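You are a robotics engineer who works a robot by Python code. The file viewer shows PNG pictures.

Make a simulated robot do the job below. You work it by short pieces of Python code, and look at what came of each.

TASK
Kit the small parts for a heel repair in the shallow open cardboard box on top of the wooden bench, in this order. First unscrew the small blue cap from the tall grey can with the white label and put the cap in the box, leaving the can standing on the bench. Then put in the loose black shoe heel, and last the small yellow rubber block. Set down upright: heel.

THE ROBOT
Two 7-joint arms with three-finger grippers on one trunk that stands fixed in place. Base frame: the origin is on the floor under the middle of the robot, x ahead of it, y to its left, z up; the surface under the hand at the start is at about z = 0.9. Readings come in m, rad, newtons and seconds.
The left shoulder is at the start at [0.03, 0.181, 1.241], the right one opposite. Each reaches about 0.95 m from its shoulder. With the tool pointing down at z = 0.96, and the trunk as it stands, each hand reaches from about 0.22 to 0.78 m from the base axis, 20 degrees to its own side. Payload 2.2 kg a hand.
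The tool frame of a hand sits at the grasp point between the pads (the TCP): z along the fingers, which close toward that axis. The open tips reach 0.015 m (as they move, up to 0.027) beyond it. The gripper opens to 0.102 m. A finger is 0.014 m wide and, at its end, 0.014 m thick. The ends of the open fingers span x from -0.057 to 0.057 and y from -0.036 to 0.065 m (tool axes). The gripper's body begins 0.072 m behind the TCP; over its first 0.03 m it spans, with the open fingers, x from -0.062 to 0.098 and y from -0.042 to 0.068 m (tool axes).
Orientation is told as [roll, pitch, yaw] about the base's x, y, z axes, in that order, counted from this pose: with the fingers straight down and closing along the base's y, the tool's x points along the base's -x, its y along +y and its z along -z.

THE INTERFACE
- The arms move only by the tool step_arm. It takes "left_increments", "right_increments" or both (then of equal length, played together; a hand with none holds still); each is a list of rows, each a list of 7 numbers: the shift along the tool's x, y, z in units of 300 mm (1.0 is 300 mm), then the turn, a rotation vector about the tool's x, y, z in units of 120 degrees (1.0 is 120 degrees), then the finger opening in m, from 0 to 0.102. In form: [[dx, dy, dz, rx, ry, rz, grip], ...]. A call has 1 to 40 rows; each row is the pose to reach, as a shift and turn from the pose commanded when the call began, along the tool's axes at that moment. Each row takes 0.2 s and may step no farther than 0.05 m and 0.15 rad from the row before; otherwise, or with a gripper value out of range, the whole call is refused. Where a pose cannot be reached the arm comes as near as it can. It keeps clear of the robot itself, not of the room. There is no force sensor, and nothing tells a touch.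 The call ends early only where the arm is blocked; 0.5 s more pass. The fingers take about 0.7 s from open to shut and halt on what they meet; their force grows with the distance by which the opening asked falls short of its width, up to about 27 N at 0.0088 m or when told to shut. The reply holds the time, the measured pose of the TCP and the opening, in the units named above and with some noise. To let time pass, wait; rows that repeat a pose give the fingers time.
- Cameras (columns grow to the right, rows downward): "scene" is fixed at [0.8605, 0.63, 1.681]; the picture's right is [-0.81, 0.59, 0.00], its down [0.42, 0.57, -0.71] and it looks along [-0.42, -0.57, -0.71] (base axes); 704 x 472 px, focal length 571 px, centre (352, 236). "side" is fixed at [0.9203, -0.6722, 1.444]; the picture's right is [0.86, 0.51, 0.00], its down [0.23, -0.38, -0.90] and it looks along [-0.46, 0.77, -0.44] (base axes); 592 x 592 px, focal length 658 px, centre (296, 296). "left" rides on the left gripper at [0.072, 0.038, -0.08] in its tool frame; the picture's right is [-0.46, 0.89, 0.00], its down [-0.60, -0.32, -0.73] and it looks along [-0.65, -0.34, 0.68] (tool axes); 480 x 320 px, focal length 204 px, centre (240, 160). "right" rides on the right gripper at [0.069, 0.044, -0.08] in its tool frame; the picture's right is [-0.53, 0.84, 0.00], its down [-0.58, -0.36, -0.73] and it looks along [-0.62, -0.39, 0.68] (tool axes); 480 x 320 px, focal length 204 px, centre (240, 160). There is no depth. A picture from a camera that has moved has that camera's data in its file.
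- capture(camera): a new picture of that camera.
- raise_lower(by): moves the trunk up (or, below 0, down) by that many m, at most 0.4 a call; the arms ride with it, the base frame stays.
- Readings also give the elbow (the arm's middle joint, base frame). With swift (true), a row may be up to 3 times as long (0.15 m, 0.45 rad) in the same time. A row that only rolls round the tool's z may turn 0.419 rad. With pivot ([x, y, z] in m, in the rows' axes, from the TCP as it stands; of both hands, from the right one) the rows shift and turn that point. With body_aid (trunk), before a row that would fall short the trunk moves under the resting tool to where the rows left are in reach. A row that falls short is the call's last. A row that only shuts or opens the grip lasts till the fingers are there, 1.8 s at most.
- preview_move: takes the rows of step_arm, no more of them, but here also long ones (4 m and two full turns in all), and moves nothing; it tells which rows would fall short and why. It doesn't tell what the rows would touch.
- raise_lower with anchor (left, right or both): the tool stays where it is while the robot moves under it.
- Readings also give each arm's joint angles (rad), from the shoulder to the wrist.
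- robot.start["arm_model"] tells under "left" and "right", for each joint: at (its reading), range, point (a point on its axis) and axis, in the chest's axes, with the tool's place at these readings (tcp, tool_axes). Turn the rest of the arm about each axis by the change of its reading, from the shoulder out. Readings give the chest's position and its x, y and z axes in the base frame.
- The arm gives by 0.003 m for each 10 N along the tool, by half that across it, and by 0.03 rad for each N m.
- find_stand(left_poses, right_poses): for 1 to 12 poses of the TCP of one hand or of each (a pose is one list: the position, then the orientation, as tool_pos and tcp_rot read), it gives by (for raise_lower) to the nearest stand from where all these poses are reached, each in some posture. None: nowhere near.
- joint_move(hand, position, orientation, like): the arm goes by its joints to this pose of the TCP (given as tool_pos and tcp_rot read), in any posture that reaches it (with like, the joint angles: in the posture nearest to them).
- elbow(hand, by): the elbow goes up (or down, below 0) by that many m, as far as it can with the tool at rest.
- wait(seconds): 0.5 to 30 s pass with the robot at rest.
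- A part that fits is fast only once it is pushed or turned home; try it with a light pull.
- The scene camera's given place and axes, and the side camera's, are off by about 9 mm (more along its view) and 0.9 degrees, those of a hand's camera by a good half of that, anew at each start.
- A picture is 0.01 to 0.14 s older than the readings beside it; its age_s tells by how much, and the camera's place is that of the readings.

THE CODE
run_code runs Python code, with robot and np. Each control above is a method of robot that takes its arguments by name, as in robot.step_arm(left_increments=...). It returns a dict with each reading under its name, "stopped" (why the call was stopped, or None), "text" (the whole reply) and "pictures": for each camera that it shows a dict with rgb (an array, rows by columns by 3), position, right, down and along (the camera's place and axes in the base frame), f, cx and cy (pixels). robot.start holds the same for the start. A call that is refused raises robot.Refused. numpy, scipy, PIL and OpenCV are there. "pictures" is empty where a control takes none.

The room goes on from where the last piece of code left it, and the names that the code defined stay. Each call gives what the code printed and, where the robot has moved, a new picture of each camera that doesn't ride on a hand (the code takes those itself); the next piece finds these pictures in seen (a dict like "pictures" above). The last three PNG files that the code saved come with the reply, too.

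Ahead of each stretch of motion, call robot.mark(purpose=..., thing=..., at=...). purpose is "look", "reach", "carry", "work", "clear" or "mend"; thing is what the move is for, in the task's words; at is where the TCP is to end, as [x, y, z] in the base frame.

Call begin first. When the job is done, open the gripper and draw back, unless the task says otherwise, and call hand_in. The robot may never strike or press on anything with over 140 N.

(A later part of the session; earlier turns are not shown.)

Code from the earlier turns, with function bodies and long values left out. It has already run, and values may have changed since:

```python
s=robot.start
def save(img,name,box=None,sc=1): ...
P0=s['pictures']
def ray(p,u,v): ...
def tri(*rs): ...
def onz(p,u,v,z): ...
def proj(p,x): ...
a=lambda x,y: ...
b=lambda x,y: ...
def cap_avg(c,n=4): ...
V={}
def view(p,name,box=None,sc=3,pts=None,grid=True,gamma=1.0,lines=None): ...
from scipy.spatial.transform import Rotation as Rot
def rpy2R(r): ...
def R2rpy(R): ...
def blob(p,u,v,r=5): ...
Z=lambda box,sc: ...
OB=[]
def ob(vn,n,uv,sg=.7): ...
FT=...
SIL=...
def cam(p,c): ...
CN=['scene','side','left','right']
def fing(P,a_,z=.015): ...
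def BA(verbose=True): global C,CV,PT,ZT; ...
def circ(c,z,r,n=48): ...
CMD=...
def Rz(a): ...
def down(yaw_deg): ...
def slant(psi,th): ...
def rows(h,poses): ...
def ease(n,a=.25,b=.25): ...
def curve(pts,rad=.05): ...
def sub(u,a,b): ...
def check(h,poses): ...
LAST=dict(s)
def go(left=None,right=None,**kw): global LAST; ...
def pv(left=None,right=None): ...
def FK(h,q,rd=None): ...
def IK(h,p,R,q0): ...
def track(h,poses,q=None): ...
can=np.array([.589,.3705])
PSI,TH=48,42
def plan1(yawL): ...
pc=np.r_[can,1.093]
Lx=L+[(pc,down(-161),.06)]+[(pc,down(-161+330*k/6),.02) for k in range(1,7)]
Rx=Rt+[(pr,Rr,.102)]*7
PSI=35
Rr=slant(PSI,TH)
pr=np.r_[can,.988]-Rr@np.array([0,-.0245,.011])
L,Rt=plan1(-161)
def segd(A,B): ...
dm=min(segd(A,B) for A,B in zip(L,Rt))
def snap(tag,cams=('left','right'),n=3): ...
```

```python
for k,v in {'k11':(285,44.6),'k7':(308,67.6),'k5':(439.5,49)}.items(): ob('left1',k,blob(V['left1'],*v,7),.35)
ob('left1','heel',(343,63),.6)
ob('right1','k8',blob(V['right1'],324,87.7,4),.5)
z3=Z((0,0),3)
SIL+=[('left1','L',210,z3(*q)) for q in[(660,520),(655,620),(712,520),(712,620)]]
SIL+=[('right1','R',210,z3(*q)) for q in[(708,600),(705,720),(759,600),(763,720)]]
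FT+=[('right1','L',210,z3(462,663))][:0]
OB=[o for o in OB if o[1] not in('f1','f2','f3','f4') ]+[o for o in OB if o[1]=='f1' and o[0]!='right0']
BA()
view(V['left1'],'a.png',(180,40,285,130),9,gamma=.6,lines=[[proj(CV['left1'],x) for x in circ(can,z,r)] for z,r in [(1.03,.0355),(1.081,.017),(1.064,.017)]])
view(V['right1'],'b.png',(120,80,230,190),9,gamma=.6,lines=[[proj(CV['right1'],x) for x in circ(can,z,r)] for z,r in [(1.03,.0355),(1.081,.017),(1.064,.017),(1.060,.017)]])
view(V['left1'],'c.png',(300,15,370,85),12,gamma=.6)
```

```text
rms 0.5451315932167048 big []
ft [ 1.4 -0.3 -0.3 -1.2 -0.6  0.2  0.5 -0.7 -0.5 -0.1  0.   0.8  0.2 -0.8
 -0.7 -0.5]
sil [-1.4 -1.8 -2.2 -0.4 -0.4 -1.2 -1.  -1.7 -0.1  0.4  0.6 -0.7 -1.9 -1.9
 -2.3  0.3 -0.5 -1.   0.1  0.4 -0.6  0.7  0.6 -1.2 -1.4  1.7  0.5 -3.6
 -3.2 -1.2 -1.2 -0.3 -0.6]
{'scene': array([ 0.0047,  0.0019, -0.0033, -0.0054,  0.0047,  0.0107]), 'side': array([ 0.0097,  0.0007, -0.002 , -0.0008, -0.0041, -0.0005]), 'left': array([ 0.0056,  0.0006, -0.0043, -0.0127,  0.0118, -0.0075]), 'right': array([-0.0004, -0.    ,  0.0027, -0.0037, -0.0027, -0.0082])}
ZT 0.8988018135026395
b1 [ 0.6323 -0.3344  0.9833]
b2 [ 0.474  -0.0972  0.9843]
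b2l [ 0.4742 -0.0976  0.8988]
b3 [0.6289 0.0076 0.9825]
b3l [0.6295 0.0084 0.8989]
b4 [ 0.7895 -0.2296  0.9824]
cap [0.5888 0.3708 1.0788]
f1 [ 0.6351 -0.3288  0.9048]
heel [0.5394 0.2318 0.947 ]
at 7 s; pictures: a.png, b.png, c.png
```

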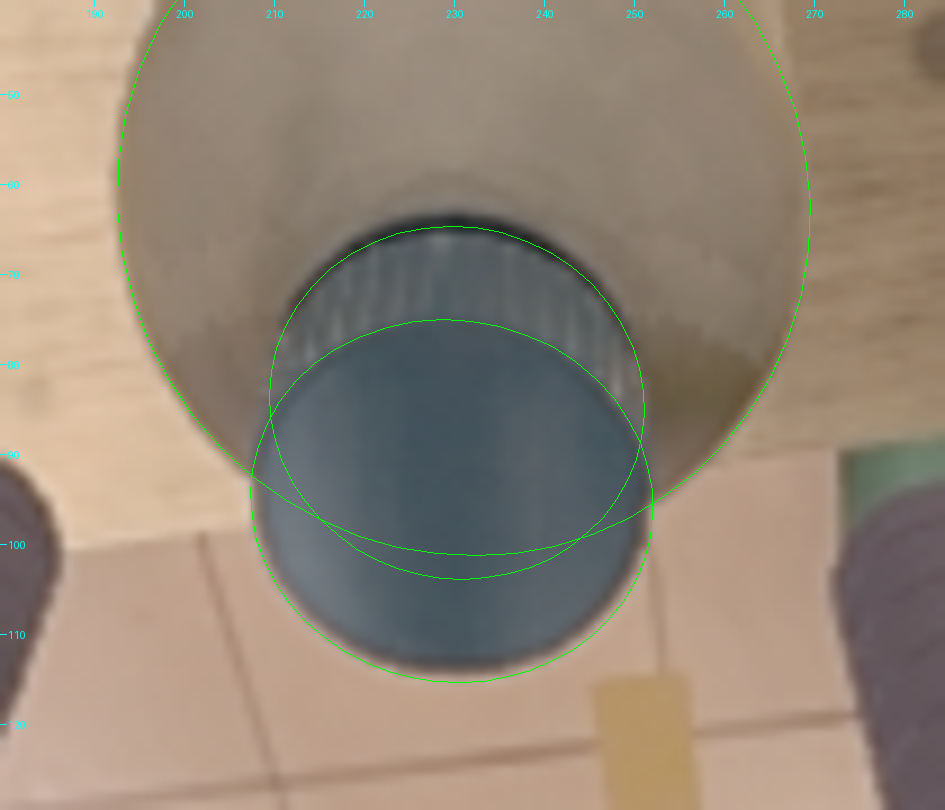

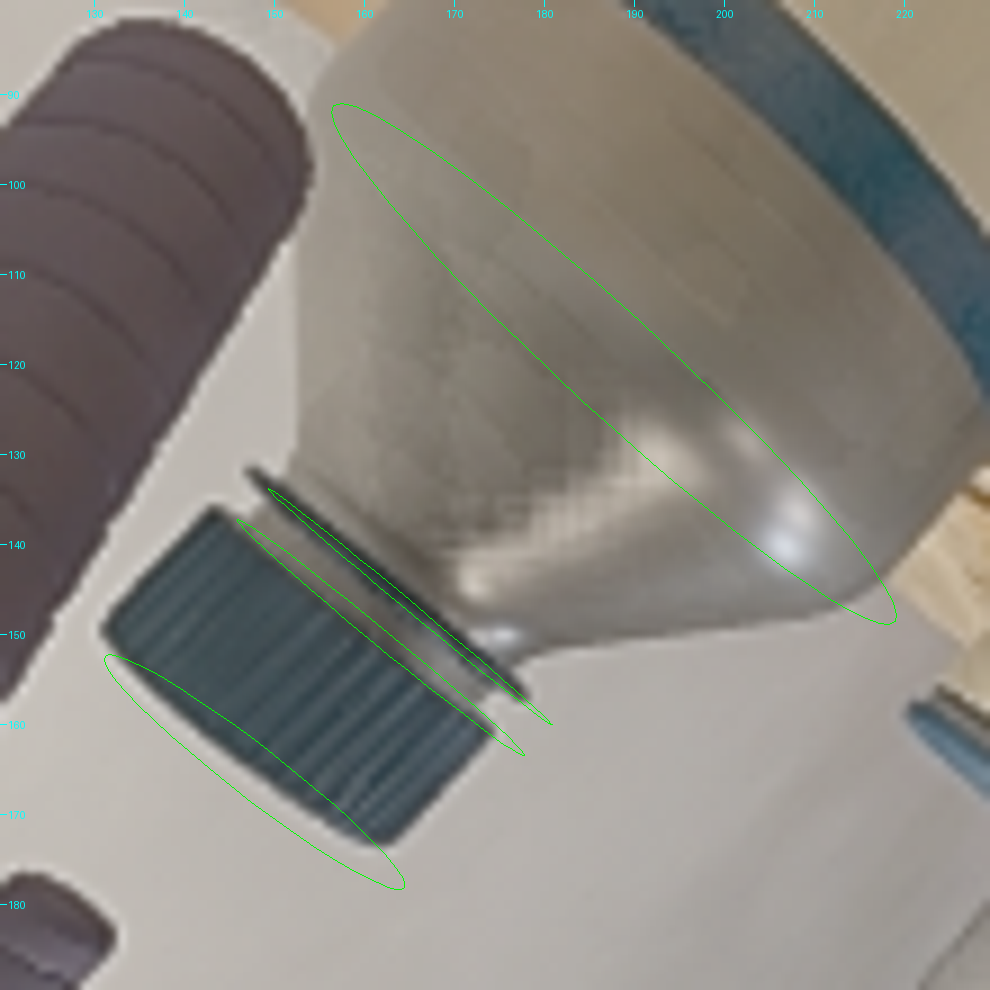

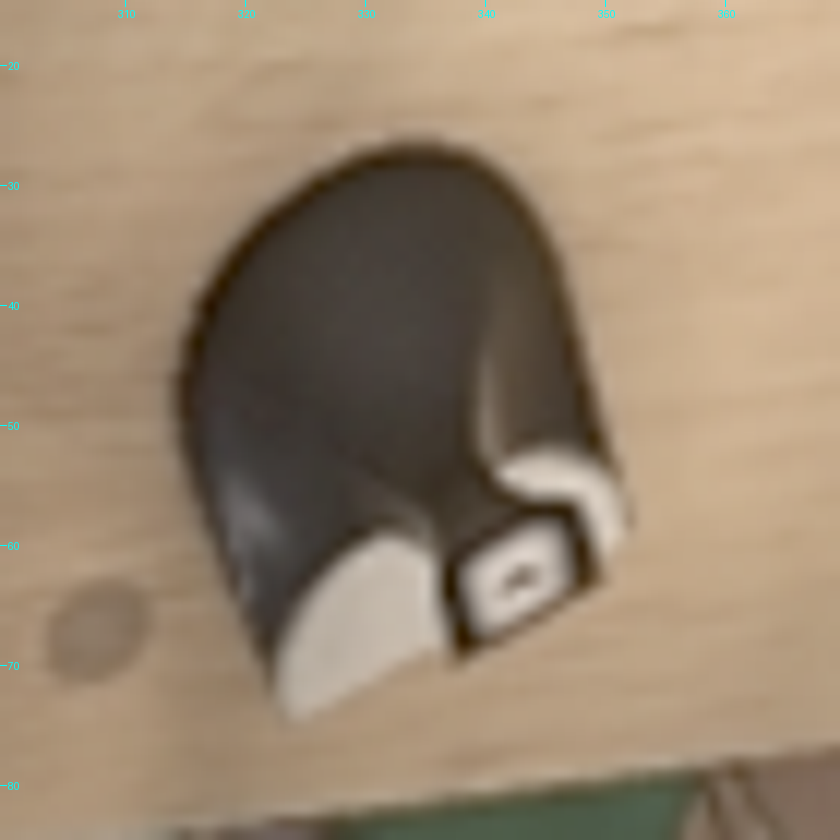

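```python
MT={}
for h in('left','right'):
    p=P0[h];R=rpy2R(s[h+'_tcp_rot']);M=np.c_[p['right'],p['down'],p['along']]
    MT[h]=(R.T@(p['position']-s[h+'_tool_pos']),R.T@M);print(MT[h])
def toolpose(p,h):
    M=np.c_[p['right'],p['down'],p['along']];U,_,Vt=np.linalg.svd(M@MT[h][1].T);R=U@Vt
    return p['position']-R@MT[h][0],R
for h in('left','right'):
    t,R=toolpose(V[h+'1'],h);print(h,t,R2rpy(R),LAST[h+'_tool_pos'],LAST[h+'_tcp_rot'],CMD[h][0])
    for i in range(3):
        r=robot.capture(camera=h);t,R=toolpose(r['pictures'][h],h);print(t,R2rpy(R))
```

```text
(array([ 0.0711,  0.0371, -0.0801]), array([[-0.4634, -0.6054, -0.6471],
       [ 0.8861, -0.3176, -0.3375],
       [-0.0012, -0.7299,  0.6837]]))
(array([ 0.0692,  0.0428, -0.0788]), array([[-0.5337, -0.5776, -0.6177],
       [ 0.8456, -0.3632, -0.3911],
       [ 0.0017, -0.7311,  0.6823]]))
left [0.5893 0.3702 1.1381] [ 0.0006 -0.0039 -2.8094] [0.5889, 0.3685, 1.1375] [0.003, -0.002, -2.806] [0.589  0.3705 1.135 ]
[0.5893 0.3702 1.1381] [ 0.0006 -0.0039 -2.8094]
[0.5893 0.3702 1.1381] [ 0.0006 -0.0039 -2.8094]
[0.5893 0.3702 1.1381] [ 0.0006 -0.0039 -2.8094]
right [0.5139 0.3173 1.0345] [-0.8399 -0.0005  2.1773] [0.5154, 0.3182, 1.0338] [-0.84, 0.0, 2.176] [0.5171 0.3202 1.034 ]
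[0.5139 0.3173 1.0345] [-0.8399 -0.0005  2.1773]
[0.5139 0.3173 1.0345] [-0.8399 -0.0005  2.1773]
[0.5139 0.3173 1.0345] [-0.8399 -0.0005  2.1773]
at 7 s; pictures: none, as the robot has not moved
```

```python
for h,a_ in(('left',27.6),('right',32.33)):
    a_=np.radians(a_);t=np.radians(47.);e=np.array([np.cos(a_),np.sin(a_),0]);ez=np.array([0,0,1.])
    al=-np.sin(t)*e+np.cos(t)*ez;rt=np.array([-e[1],e[0],0])
    MT[h]=(.0816*e-.08*ez,np.c_[rt,np.cross(al,rt),al])
def fixposes(tag):
    for h,k in(('left','L'),('right','R')):
        t,R=toolpose(V[h+tag],h);print(tag,h,t,R2rpy(R))
        for c in CN:
            if c+tag in V: V[c+tag][k]=(t,R,V[c+tag][k][2])
fixposes('0');fixposes('1')
ob('left1','cap',(229.8,94.6),.6);ob('right1','cap',(146.5,161.6),.7)
BA()
```

```text
0 left [0.4249 0.2547 1.308 ] [ 0.0001 -0.0006 -0.0012]
0 right [ 0.4912 -0.0645  1.2651] [-0.0011  0.0022  0.0013]
1 left [0.5881 0.3704 1.1381] [ 0.0028 -0.0025 -2.8096]
1 right [0.5152 0.3179 1.0343] [-0.841   0.0012  2.1773]
rms 0.6221516907551254 big [('left0', 'cap', array([-0.5,  2.9]))]
ft [ 0.8 -0.  -0.6 -0.7  0.1 -0.   0.4 -0.6 -0.5 -0.1 -0.1  0.8  0.4 -0.7
 -0.4 -0.3]
sil [-1.1 -1.5 -1.9 -0.5 -0.6 -1.4 -0.3 -1.  -0.8 -0.3 -0.2 -1.6 -2.8 -1.1
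 -1.5  0.2 -0.5 -1.  -0.1  0.2 -0.8 -0.2 -0.2 -0.5 -0.7 -0.7 -1.9 -1.1
 -0.8 -0.9 -0.9 -0.7 -1. ]
{'scene': array([ 0.0025,  0.0018, -0.0022, -0.0055,  0.0066,  0.0104]), 'side': array([ 0.0085,  0.0018, -0.0003,  0.    , -0.0026, -0.0015]), 'left': array([ 0.0051,  0.0008, -0.003 , -0.0115,  0.0124, -0.0062]), 'right': array([-0.0008,  0.0004,  0.0035, -0.0023, -0.0019, -0.0088])}
ZT 0.8990700553576791
b1 [ 0.6321 -0.334   0.9828]
b2 [ 0.4743 -0.0972  0.9841]
b2l [ 0.4743 -0.0974  0.8991]
b3 [0.629  0.0075 0.9824]
b3l [0.6295 0.0085 0.8991]
b4 [ 0.789  -0.2293  0.982 ]
cap [0.5903 0.3699 1.0796]
f1 [ 0.6348 -0.3276  0.9049]
heel [0.5396 0.2317 0.9472]
at 7 s; pictures: none, as the robot has not moved
```

```python
can=np.array([.590,.370])
def sync(h):
    p=robot.capture(camera=h)['pictures'][h];t,R=toolpose(p,h)
    print('sync',h,t,t-CMD[h][0],Rot.from_matrix(R@CMD[h][1].T).as_rotvec());CMD[h][0]=t;return t,R
sync('left');sync('right')
pr=np.r_[can,.986]-Rr@np.array([0,-.0245,.011])
pc=np.r_[can,1.091]
n=9
l0,r0=CMD['left'][0].copy(),CMD['right'][0].copy()
L=[(l0+(pc-l0)*u,down(-161),.06) for u in ease(n,.25,.4)]
Rt=[(r0+(pr-r0)*u,Rr,.102) for u in ease(n,.25,.4)]
robot.mark(purpose='reach',thing='grey can, to hold it while its blue cap is unscrewed',at=[float(x) for x in pr])
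go(L,Rt)
snap('2',('left','right','scene','side'));fixposes('2')
for nm,vn in(('a.png','left2'),('b.png','right2')):
    view(V[vn],nm,None,3,gamma=.7,lines=[[proj(CV[vn],x) for x in circ(can,z,r)] for z,r in [(.986,.0355),(1.08,.0165),(1.065,.0165)]])
view(V['side2'],'c.png',(320,120,520,350),5,gamma=.7)
```

```text
sync left [0.5881 0.3704 1.1381] [-0.0009 -0.0001  0.0031] [-0.0034  0.0015  0.0004]
sync right [0.5152 0.3179 1.0343] [-0.0019 -0.0023  0.0003] [ 0.0009 -0.0034 -0.0044]
t: 8.8
left_tool_pos: [0.5915, 0.3686, 1.0883]
left_tcp_rot: [0.003, -0.004, -2.806]
left_opening: 0.0584
left_joint angles: [0.257, 0.56, 0.176, 1.332, -0.398, 1.018, -2.861]
left_elbow: [0.2761, 0.3336, 1.4723]
right_tool_pos: [0.571, 0.3558, 0.9762]
right_tcp_rot: [-0.839, 0.0, 2.177]
right_opening: 0.0996
right_joint angles: [-0.756, 1.049, 0.654, 0.925, -1.936, 0.323, 0.311]
right_elbow: [0.2803, 0.0277, 1.3491]
left joints allow a turn about the tool's z of: [0.0, -5.76]
right joints allow a turn about the tool's z of: [3.665, -3.491]
trunk travel left (down, up): [-0.325, 0.215]
chest position: [0.0052, 0.0026, 1.2384]
chest axes: [[1.0, 0.0, -0.0035], [0.0, 1.0, -0.0024], [0.0035, 0.0024, 1.0]]
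left err [ 0.0015 -0.0014 -0.0027] [-0.0041  0.0028  0.004 ]
right err [ 0.0011 -0.0001  0.001 ] [ 0.0007 -0.001  -0.0047]
2 left [0.5898 0.3688 1.0901] [ 0.0037 -0.0032 -2.809 ]
2 right [0.5709 0.3569 0.976 ] [-0.8383  0.0001  2.1767]
at 9 s; pictures: scene, side, a.png, b.png, c.png
```

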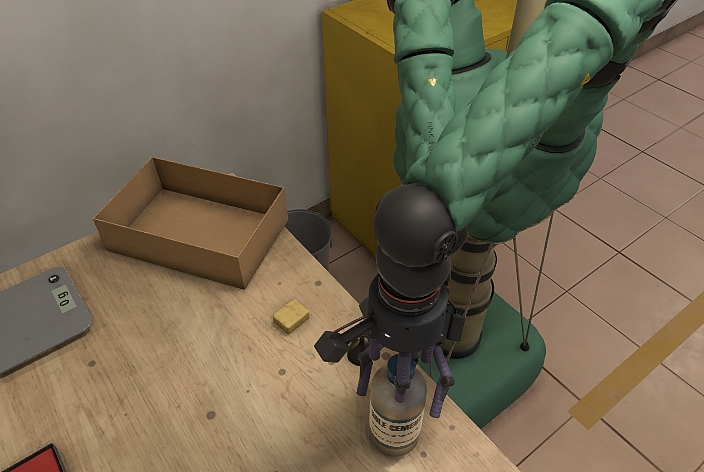

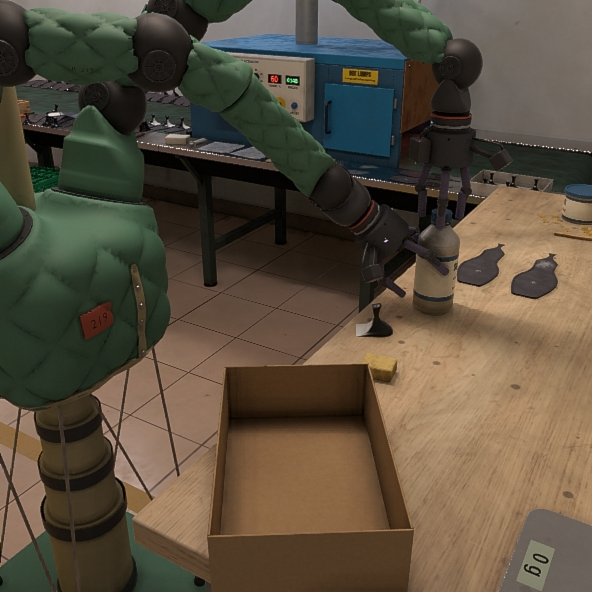

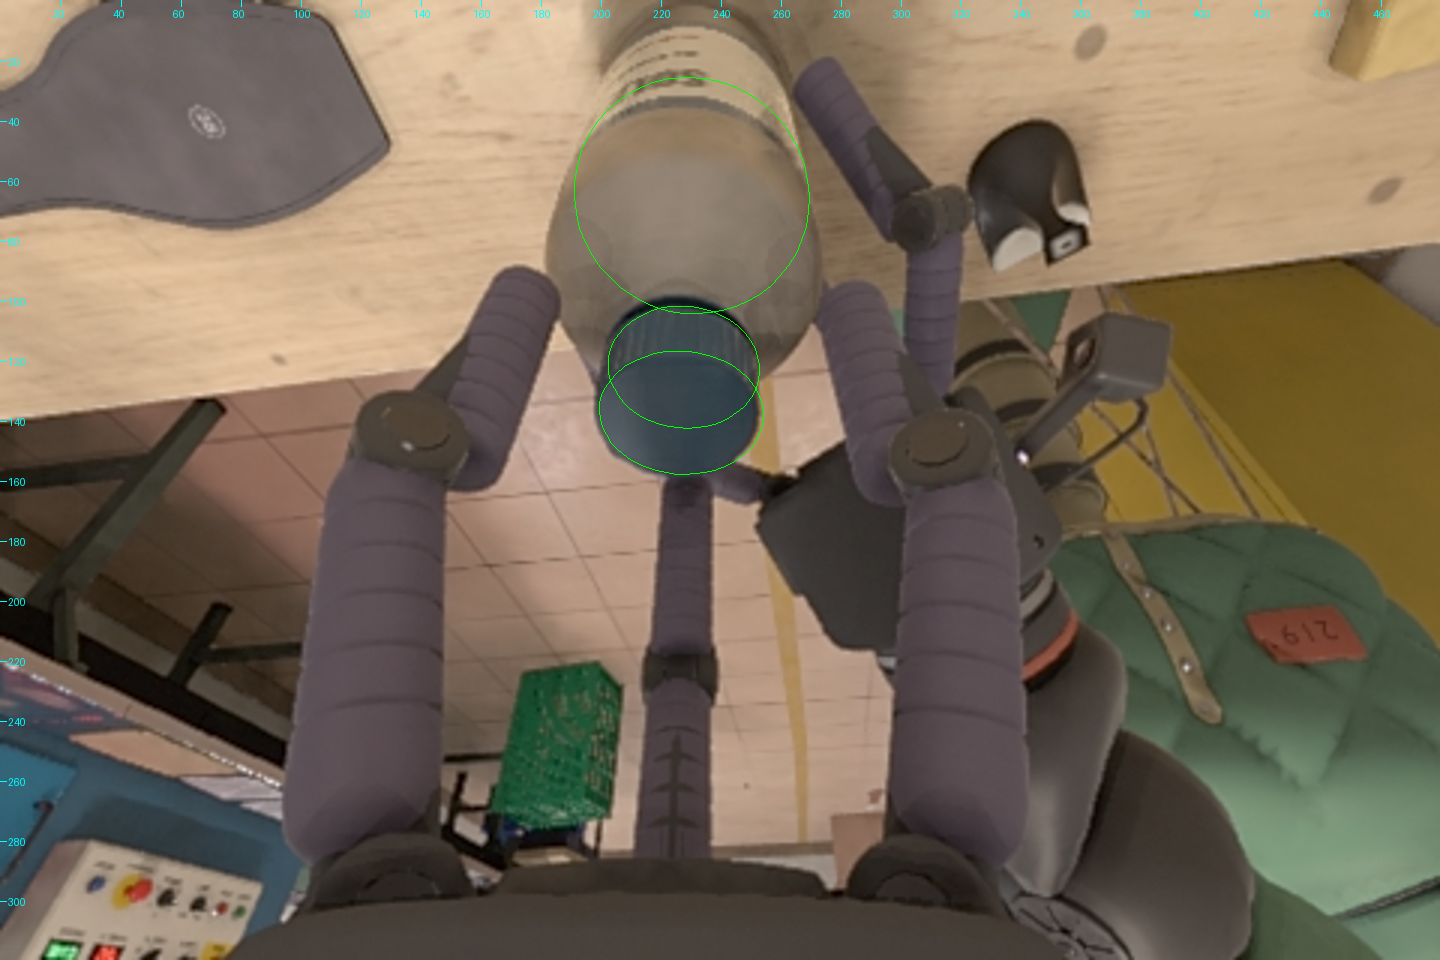

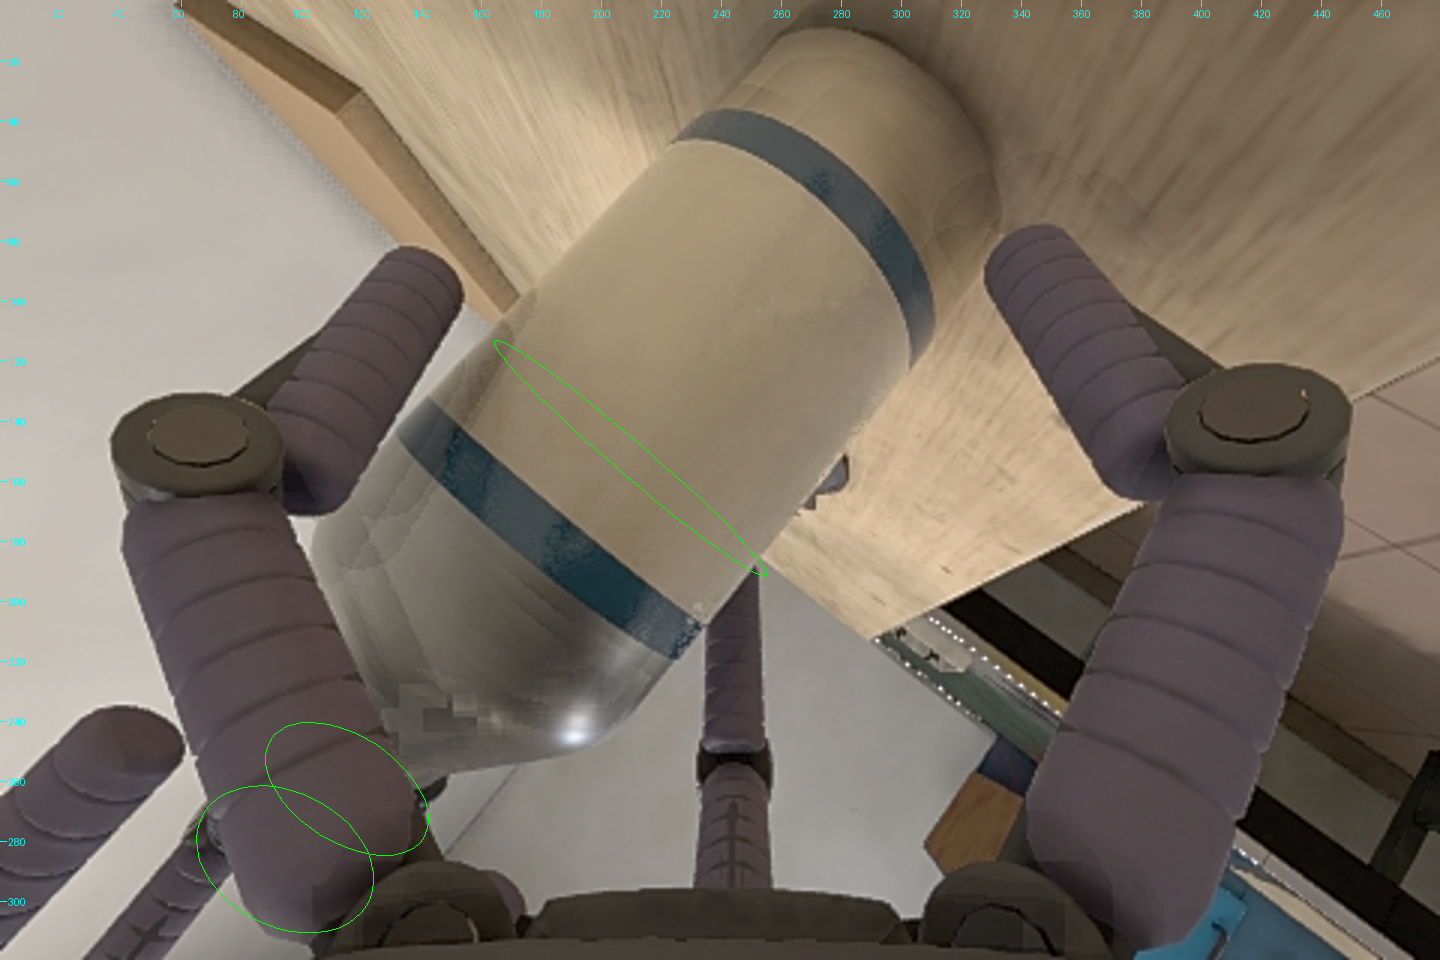

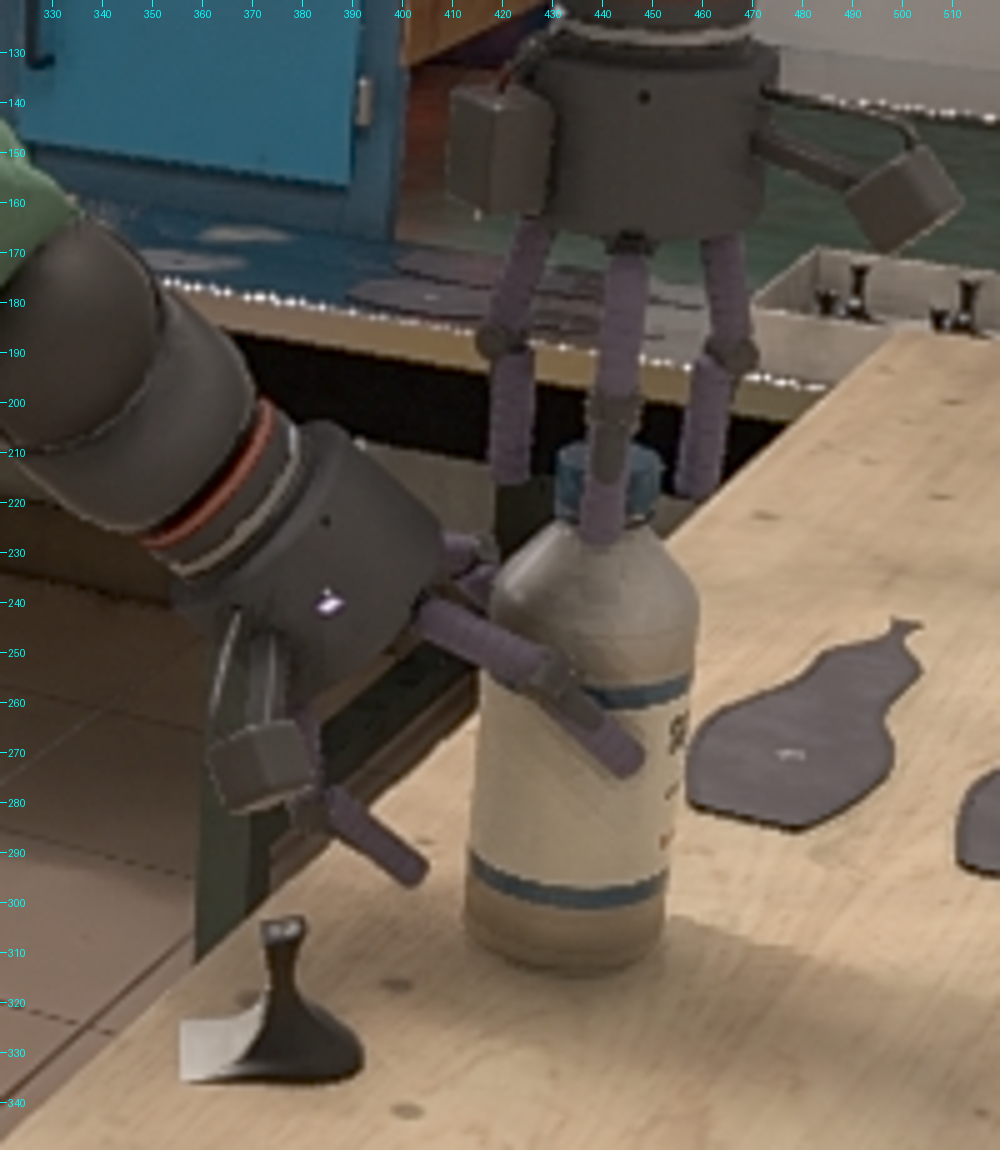

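```python
robot.mark(purpose='work',thing='hold the grey can and grip its blue cap',at=[float(x) for x in pc])
sync('left')
pc=np.array([.590,.3702,1.091])
go([(pc,down(-161),.06),(pc,down(-161),.05),(pc,down(-161),.042)],[(pr,Rr,.090),(pr,Rr,.082),(pr,Rr,.073)])
snap('3',('left','right','scene','side'));fixposes('3')
for nm,vn in(('a.png','left3'),('b.png','right3')):
    view(V[vn],nm,None,3,gamma=.7,lines=[[proj(CV[vn],x) for x in circ(can,z,r)] for z,r in [(.986,.0355),(1.08,.0165),(1.065,.0165)]])
view(V['side3'],'c.png',(320,120,520,350),5,gamma=.7)
```

```text
sync left [0.5898 0.3688 1.0901] [-0.0002 -0.0012 -0.0009] [-0.0045  0.0018  0.001 ]
t: 14.9
left_tool_pos: [0.5895, 0.3691, 1.091]
left_tcp_rot: [-0.002, 0.002, -2.807]
left_opening: 0.0401
left_joint angles: [0.257, 0.557, 0.176, 1.335, -0.403, 1.014, -2.859]
left_elbow: [0.2722, 0.3332, 1.4737]
right_tool_pos: [0.5707, 0.3562, 0.977]
right_tcp_rot: [-0.839, 0.0, 2.174]
right_opening: 0.0805
right_joint angles: [-0.757, 1.051, 0.653, 0.927, -1.934, 0.325, 0.309]
right_elbow: [0.2773, 0.0292, 1.35]
left joints allow a turn about the tool's z of: [0.0, -5.76]
right joints allow a turn about the tool's z of: [3.665, -3.491]
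trunk travel left (down, up): [-0.325, 0.215]
chest position: [0.0052, 0.0022, 1.2384]
chest axes: [[1.0, 0.0, -0.0035], [0.0, 1.0, -0.002], [0.0035, 0.002, 1.0]]
left err [-0.0005 -0.0011  0.    ] [ 0.0025 -0.0012  0.003 ]
right err [0.0008 0.0003 0.0018] [ 0.0007 -0.001  -0.0077]
3 left [0.5908 0.3704 1.0909] [-0.0013  0.0014 -2.8083]
3 right [0.5707 0.3574 0.9767] [-0.8408  0.0023  2.1749]
at 20 s; pictures: scene, side, a.png, b.png, c.png
```

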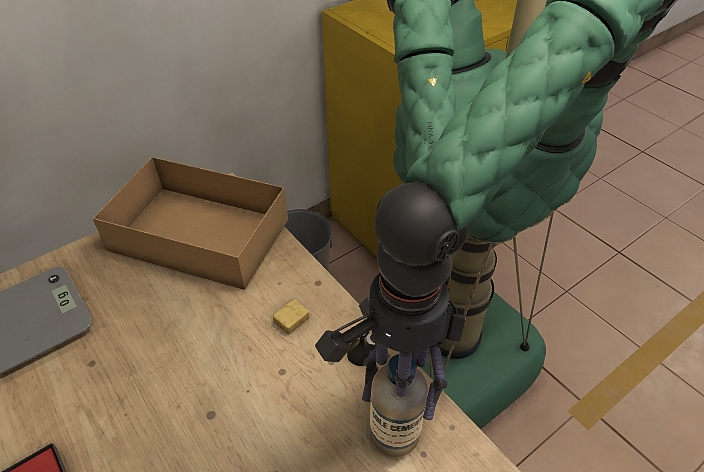

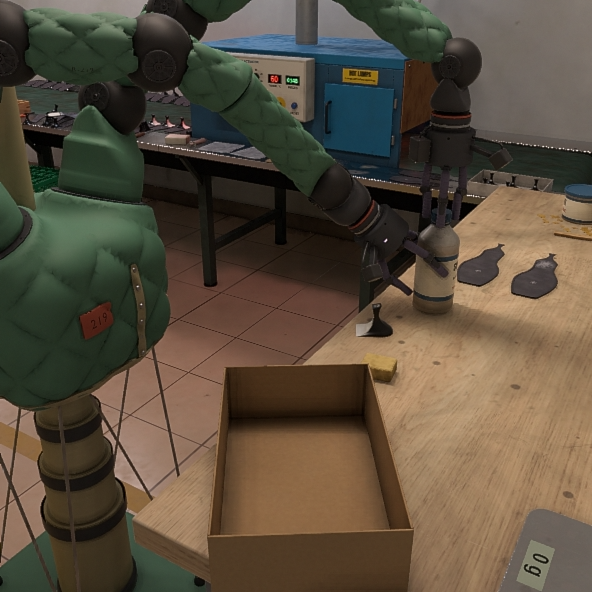

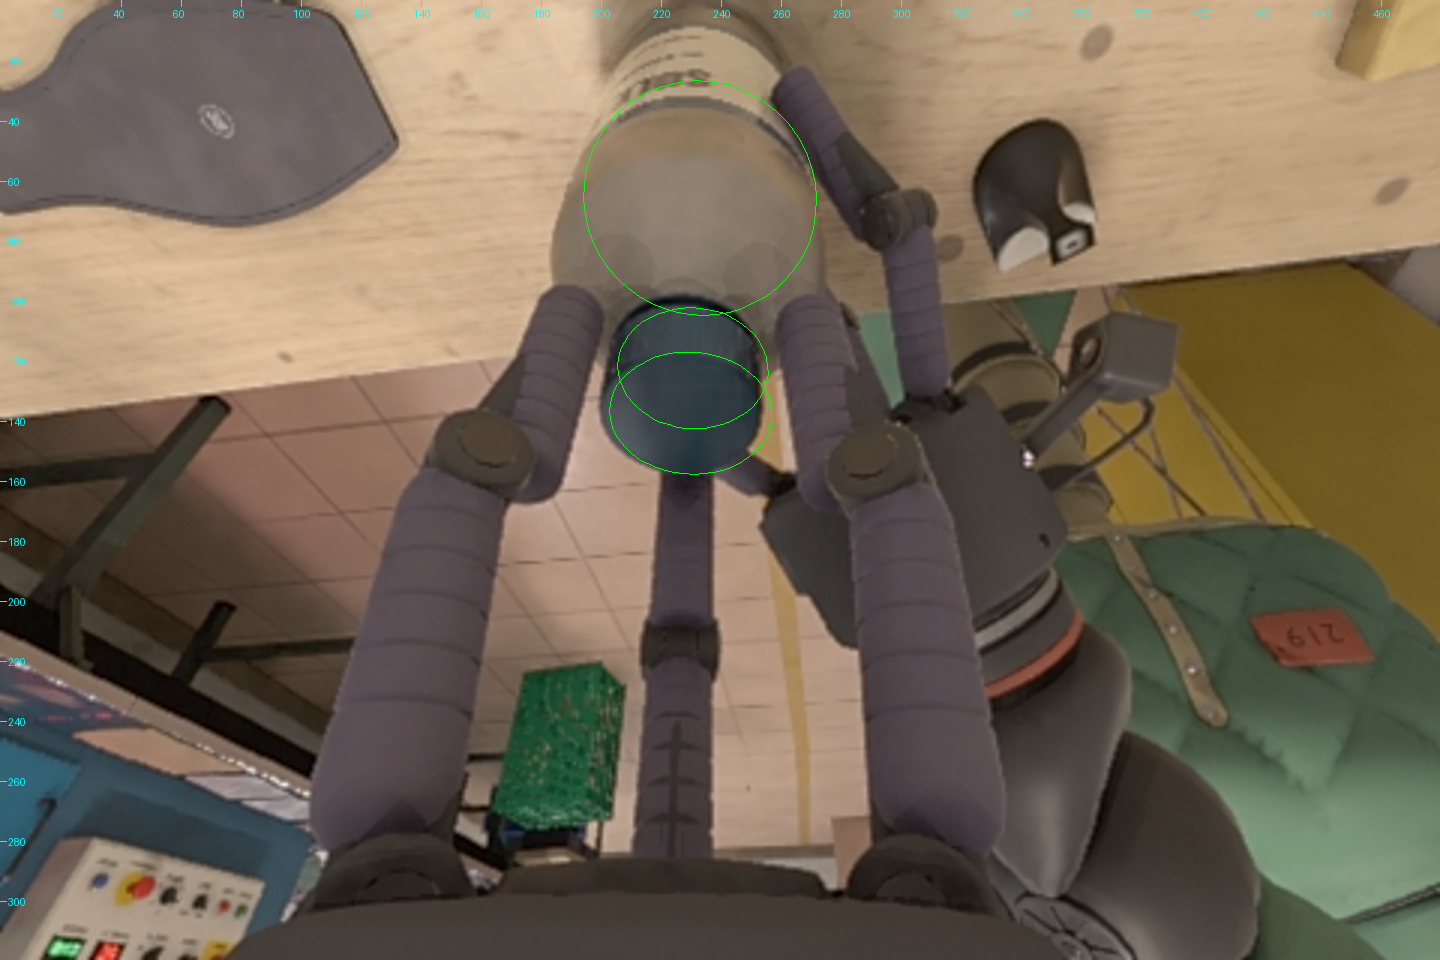

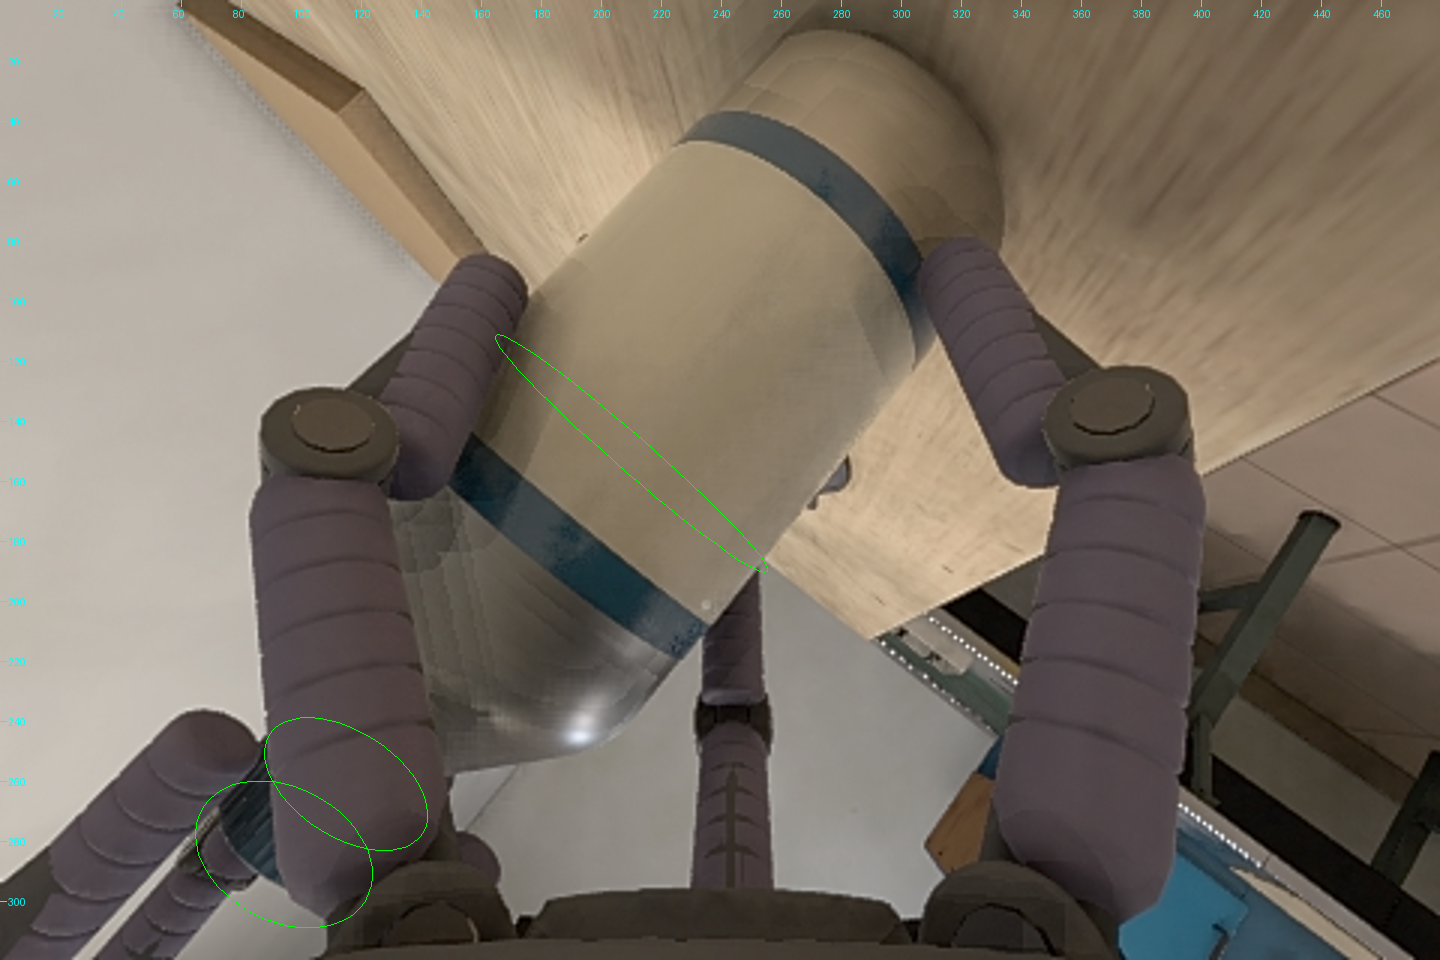

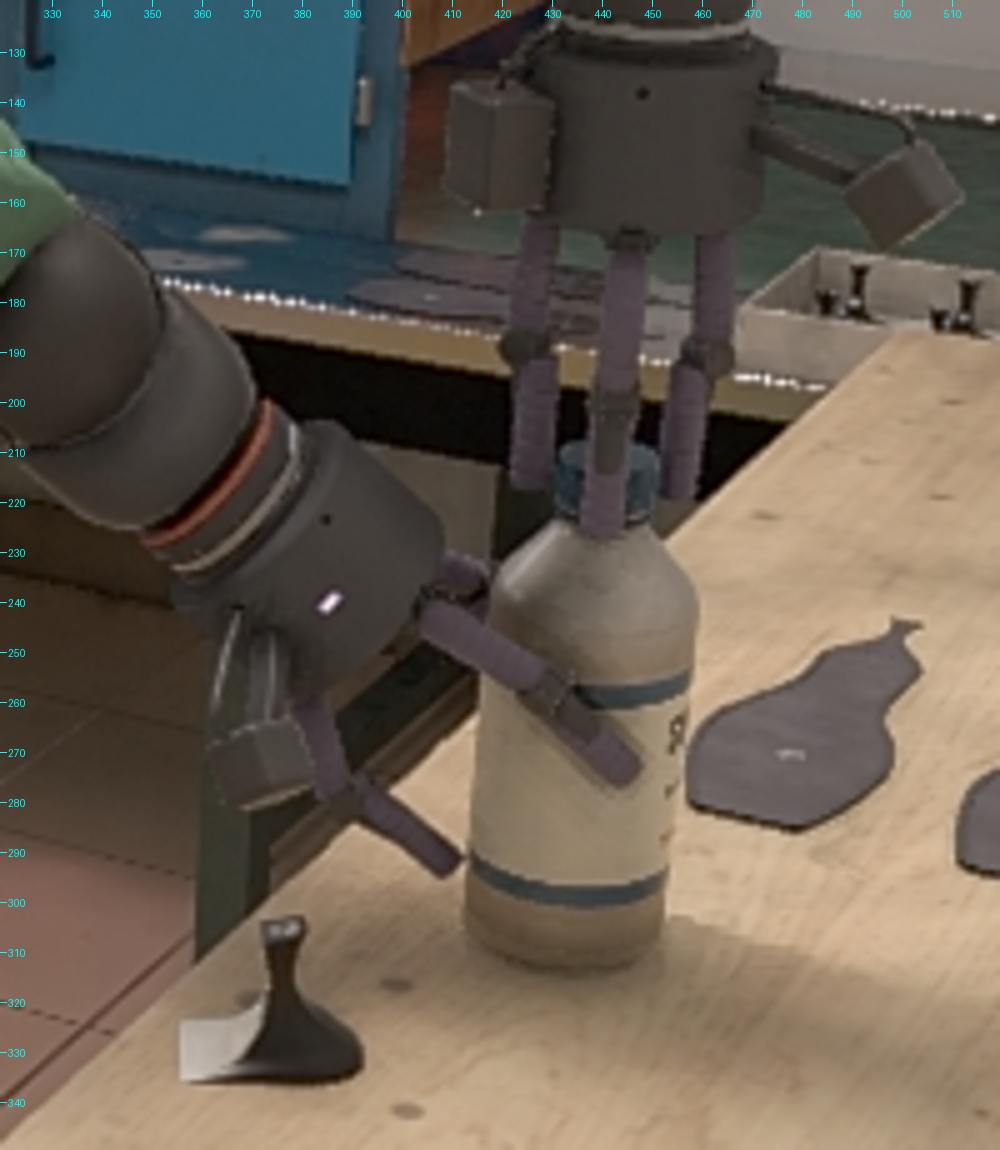

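```python
robot.mark(purpose='work',thing='unscrew the blue cap from the grey can',at=[.59,.371,1.094])
pc=np.array([.5893,.3710,1.091])
L=[(pc,down(-161),.034),(pc,down(-161),.018),(pc,down(-161),.018),(pc,down(-161),.018)]
L+=[(pc+[0,0,.0004*u],down(-161+45*u),.018) for u in ease(6,.5,.2)]
go(L,[(pr,Rr,.069)]*len(L))
snap('4',('left','right','scene','side'),1);fixposes('4')
view(V['left4'],'a.png',None,3,gamma=.7)
view(V['side4'],'c.png',(320,120,520,350),5,gamma=.7)
view(V['scene4'],'b.png',(320,320,470,472),6,gamma=.7)
```

```text
t: 23.1
left_tool_pos: [0.5914, 0.372, 1.0908]
left_tcp_rot: [-0.002, -0.001, -2.023]
left_opening: 0.0299
left_joint angles: [0.26, 0.548, 0.202, 1.307, -0.4, 1.025, -2.084]
left_elbow: [0.2756, 0.3348, 1.4745]
right_tool_pos: [0.5697, 0.3567, 0.9775]
right_tcp_rot: [-0.838, 0.005, 2.18]
right_opening: 0.0802
right_joint angles: [-0.759, 1.051, 0.649, 0.929, -1.932, 0.325, 0.304]
right_elbow: [0.2773, 0.0292, 1.35]
left joints allow a turn about the tool's z of: [0.873, -5.061]
right joints allow a turn about the tool's z of: [3.665, -3.491]
trunk travel left (down, up): [-0.325, 0.215]
chest position: [0.0052, 0.0025, 1.2384]
chest axes: [[1.0, -0.0001, -0.0035], [0.0, 1.0, -0.0023], [0.0035, 0.0023, 1.0]]
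left err [ 0.0021  0.001  -0.0006] [-0.      0.0022  0.0016]
right err [-0.0002  0.0008  0.0023] [-0.004  -0.0031 -0.0017]
4 left [0.5903 0.3716 1.0894] [-0.0023 -0.0025 -2.0248]
4 right [0.5714 0.357  0.9774] [-0.8379  0.0058  2.18  ]
at 25 s; pictures: scene, side, a.png, c.png, b.png
```

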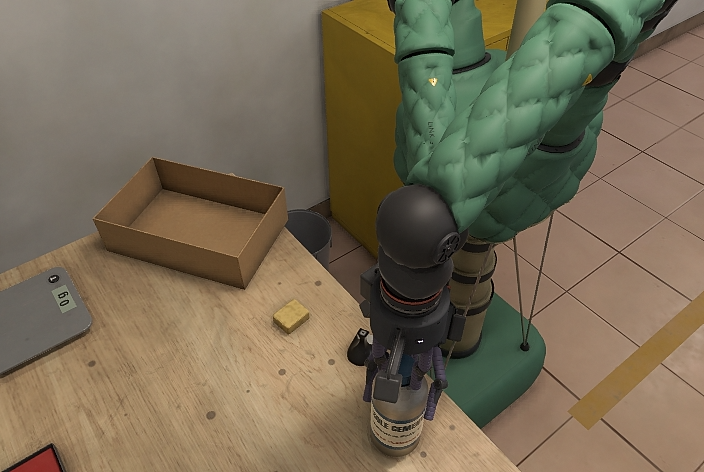

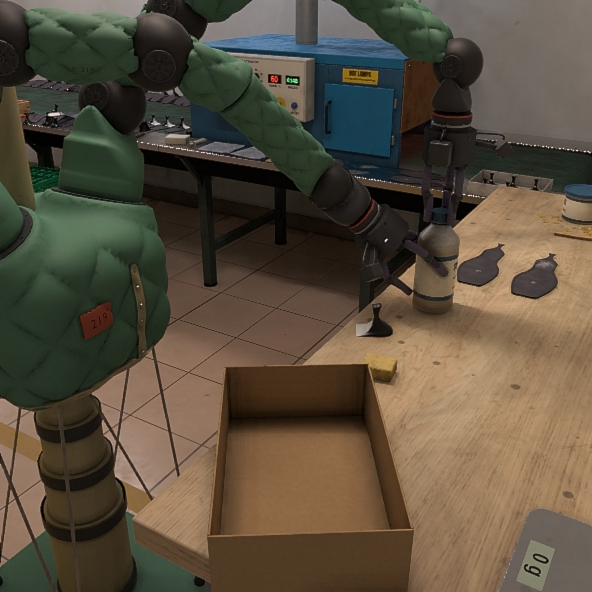

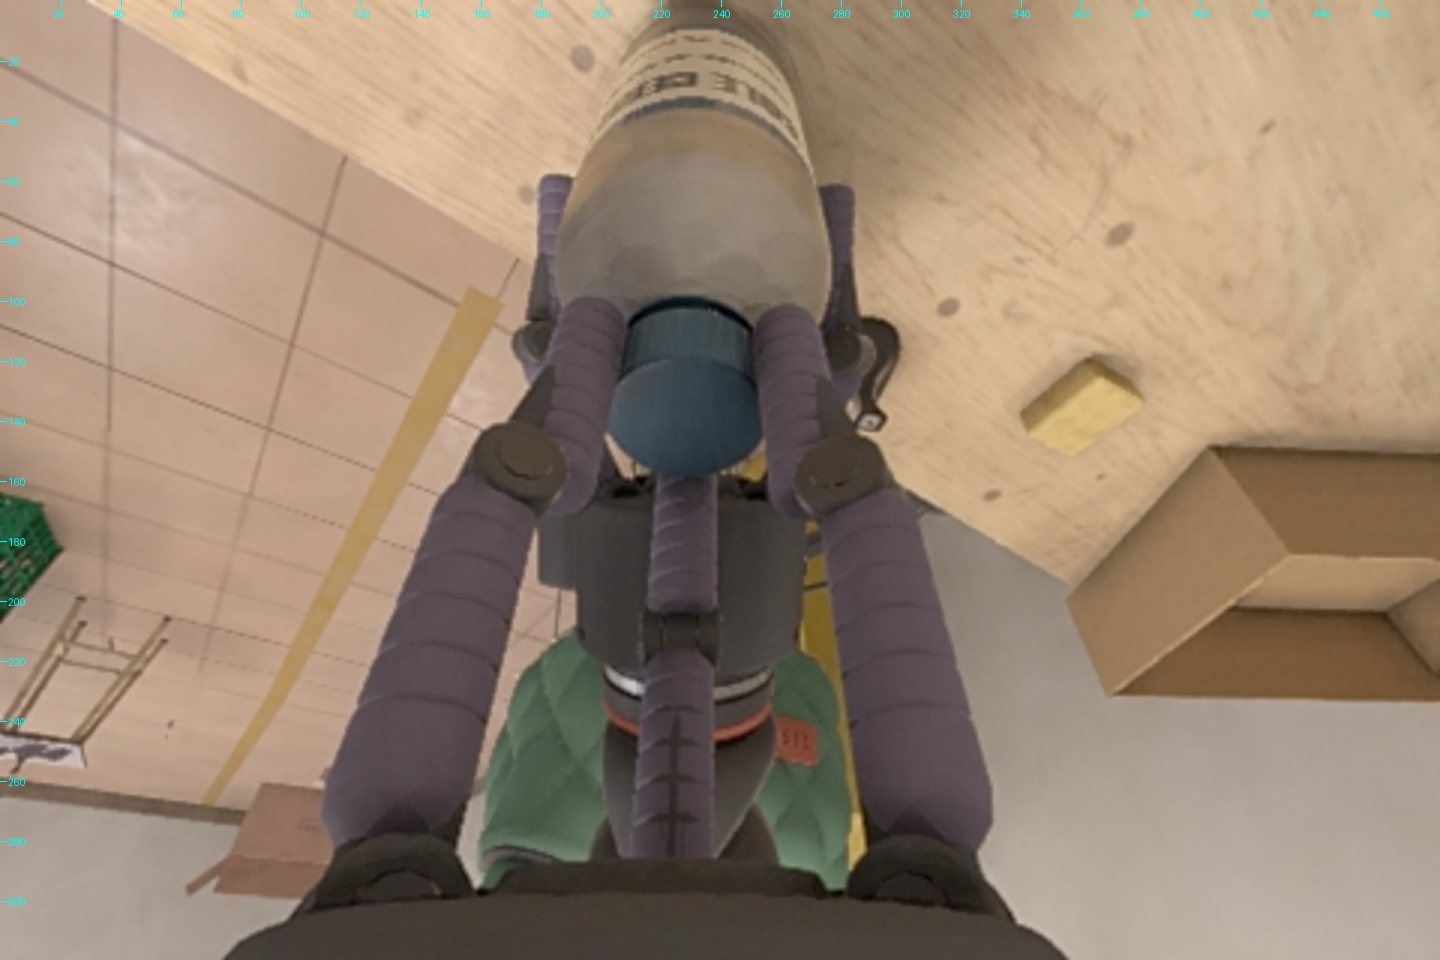

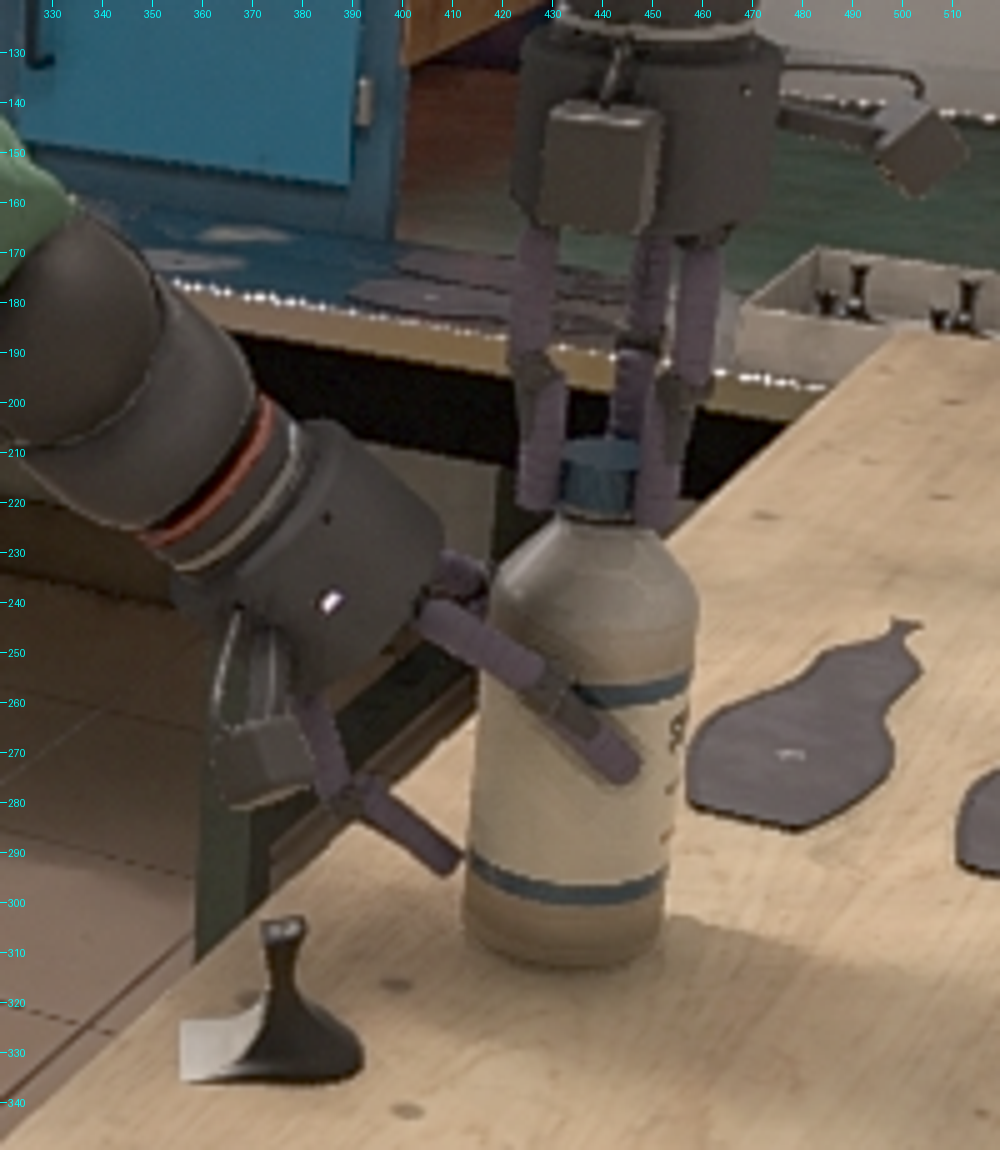

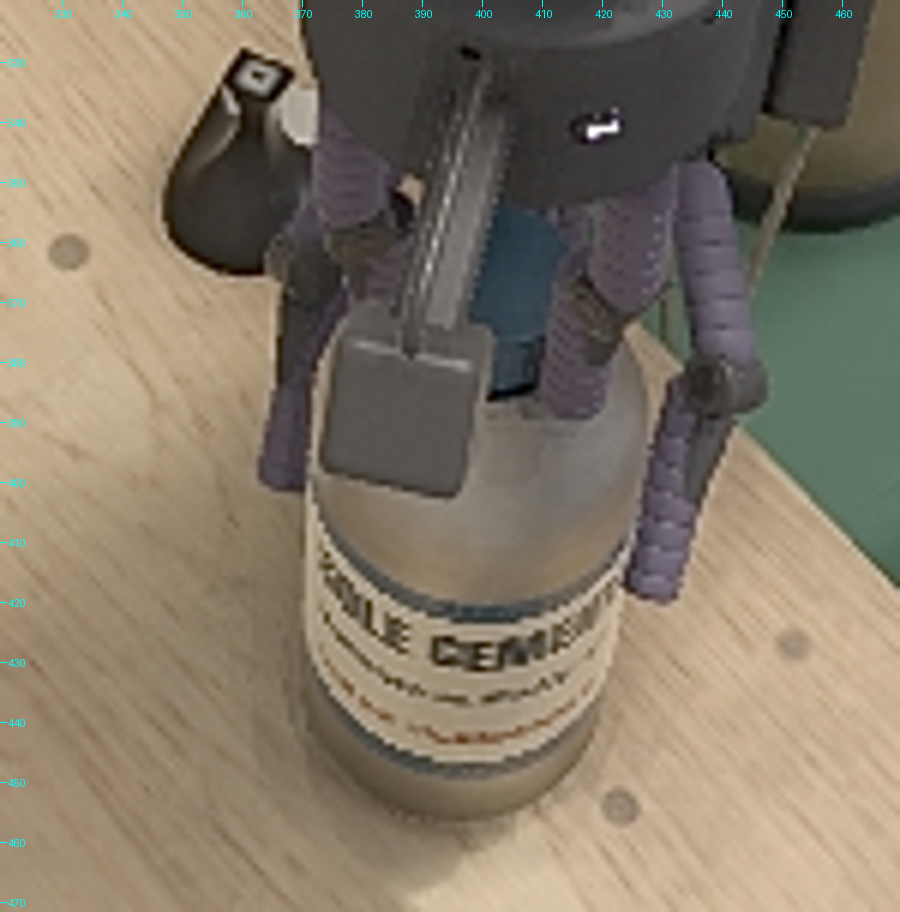

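```python
p0=CMD['left'][0].copy()
def unscrew(n): return [(p0+[0,0,.003*u],down(-116+284*u),.018) for u in ease(n,.12,.12)]
L=unscrew(22);print(check('left',L))
try: go(L)
except robot.Refused as e:
    print('refused',e);L=unscrew(39);print(check('left',L));go(L)
snap('5',('left','right','scene','side'),1);fixposes('5')
view(V['left5'],'a.png',None,3,gamma=.7)
view(V['side5'],'c.png',(400,170,490,260),10,gamma=.7)
view(V['right5'],'b.png',(20,200,200,320),6,gamma=.6)
```

```text
(np.float64(0.0002), 0.256)
t: 32.0
left_tool_pos: [0.5908, 0.3714, 1.0931]
left_tcp_rot: [0.003, -0.002, 2.931]
left_opening: 0.0299
left_joint angles: [0.258, 0.483, 0.335, 1.218, -0.393, 1.045, 2.861]
left_elbow: [0.2702, 0.3341, 1.4662]
right_tool_pos: [0.5695, 0.3564, 0.9774]
right_tcp_rot: [-0.84, 0.003, 2.178]
right_opening: 0.0802
right_joint angles: [-0.757, 1.051, 0.653, 0.927, -1.934, 0.325, 0.307]
right_elbow: [0.2773, 0.0292, 1.35]
left joints allow a turn about the tool's z of: [5.76, -0.175]
trunk travel left (down, up): [-0.325, 0.215]
chest position: [0.0049, 0.0025, 1.2387]
chest axes: [[1.0, 0.0, -0.0032], [0.0, 1.0, -0.0023], [0.0032, 0.0023, 1.0]]
left err [ 0.0015  0.0004 -0.0013] [-0.0025  0.0026 -0.0012]
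right err [-0.0004  0.0005  0.0022] [-0.0012 -0.0036 -0.0037]
5 left [0.59   0.3722 1.0933] [0.0038 0.0002 2.9292]
5 right [0.5712 0.3567 0.9773] [-0.8384  0.0039  2.1788]
at 34 s; pictures: scene, side, a.png, c.png, b.png
```

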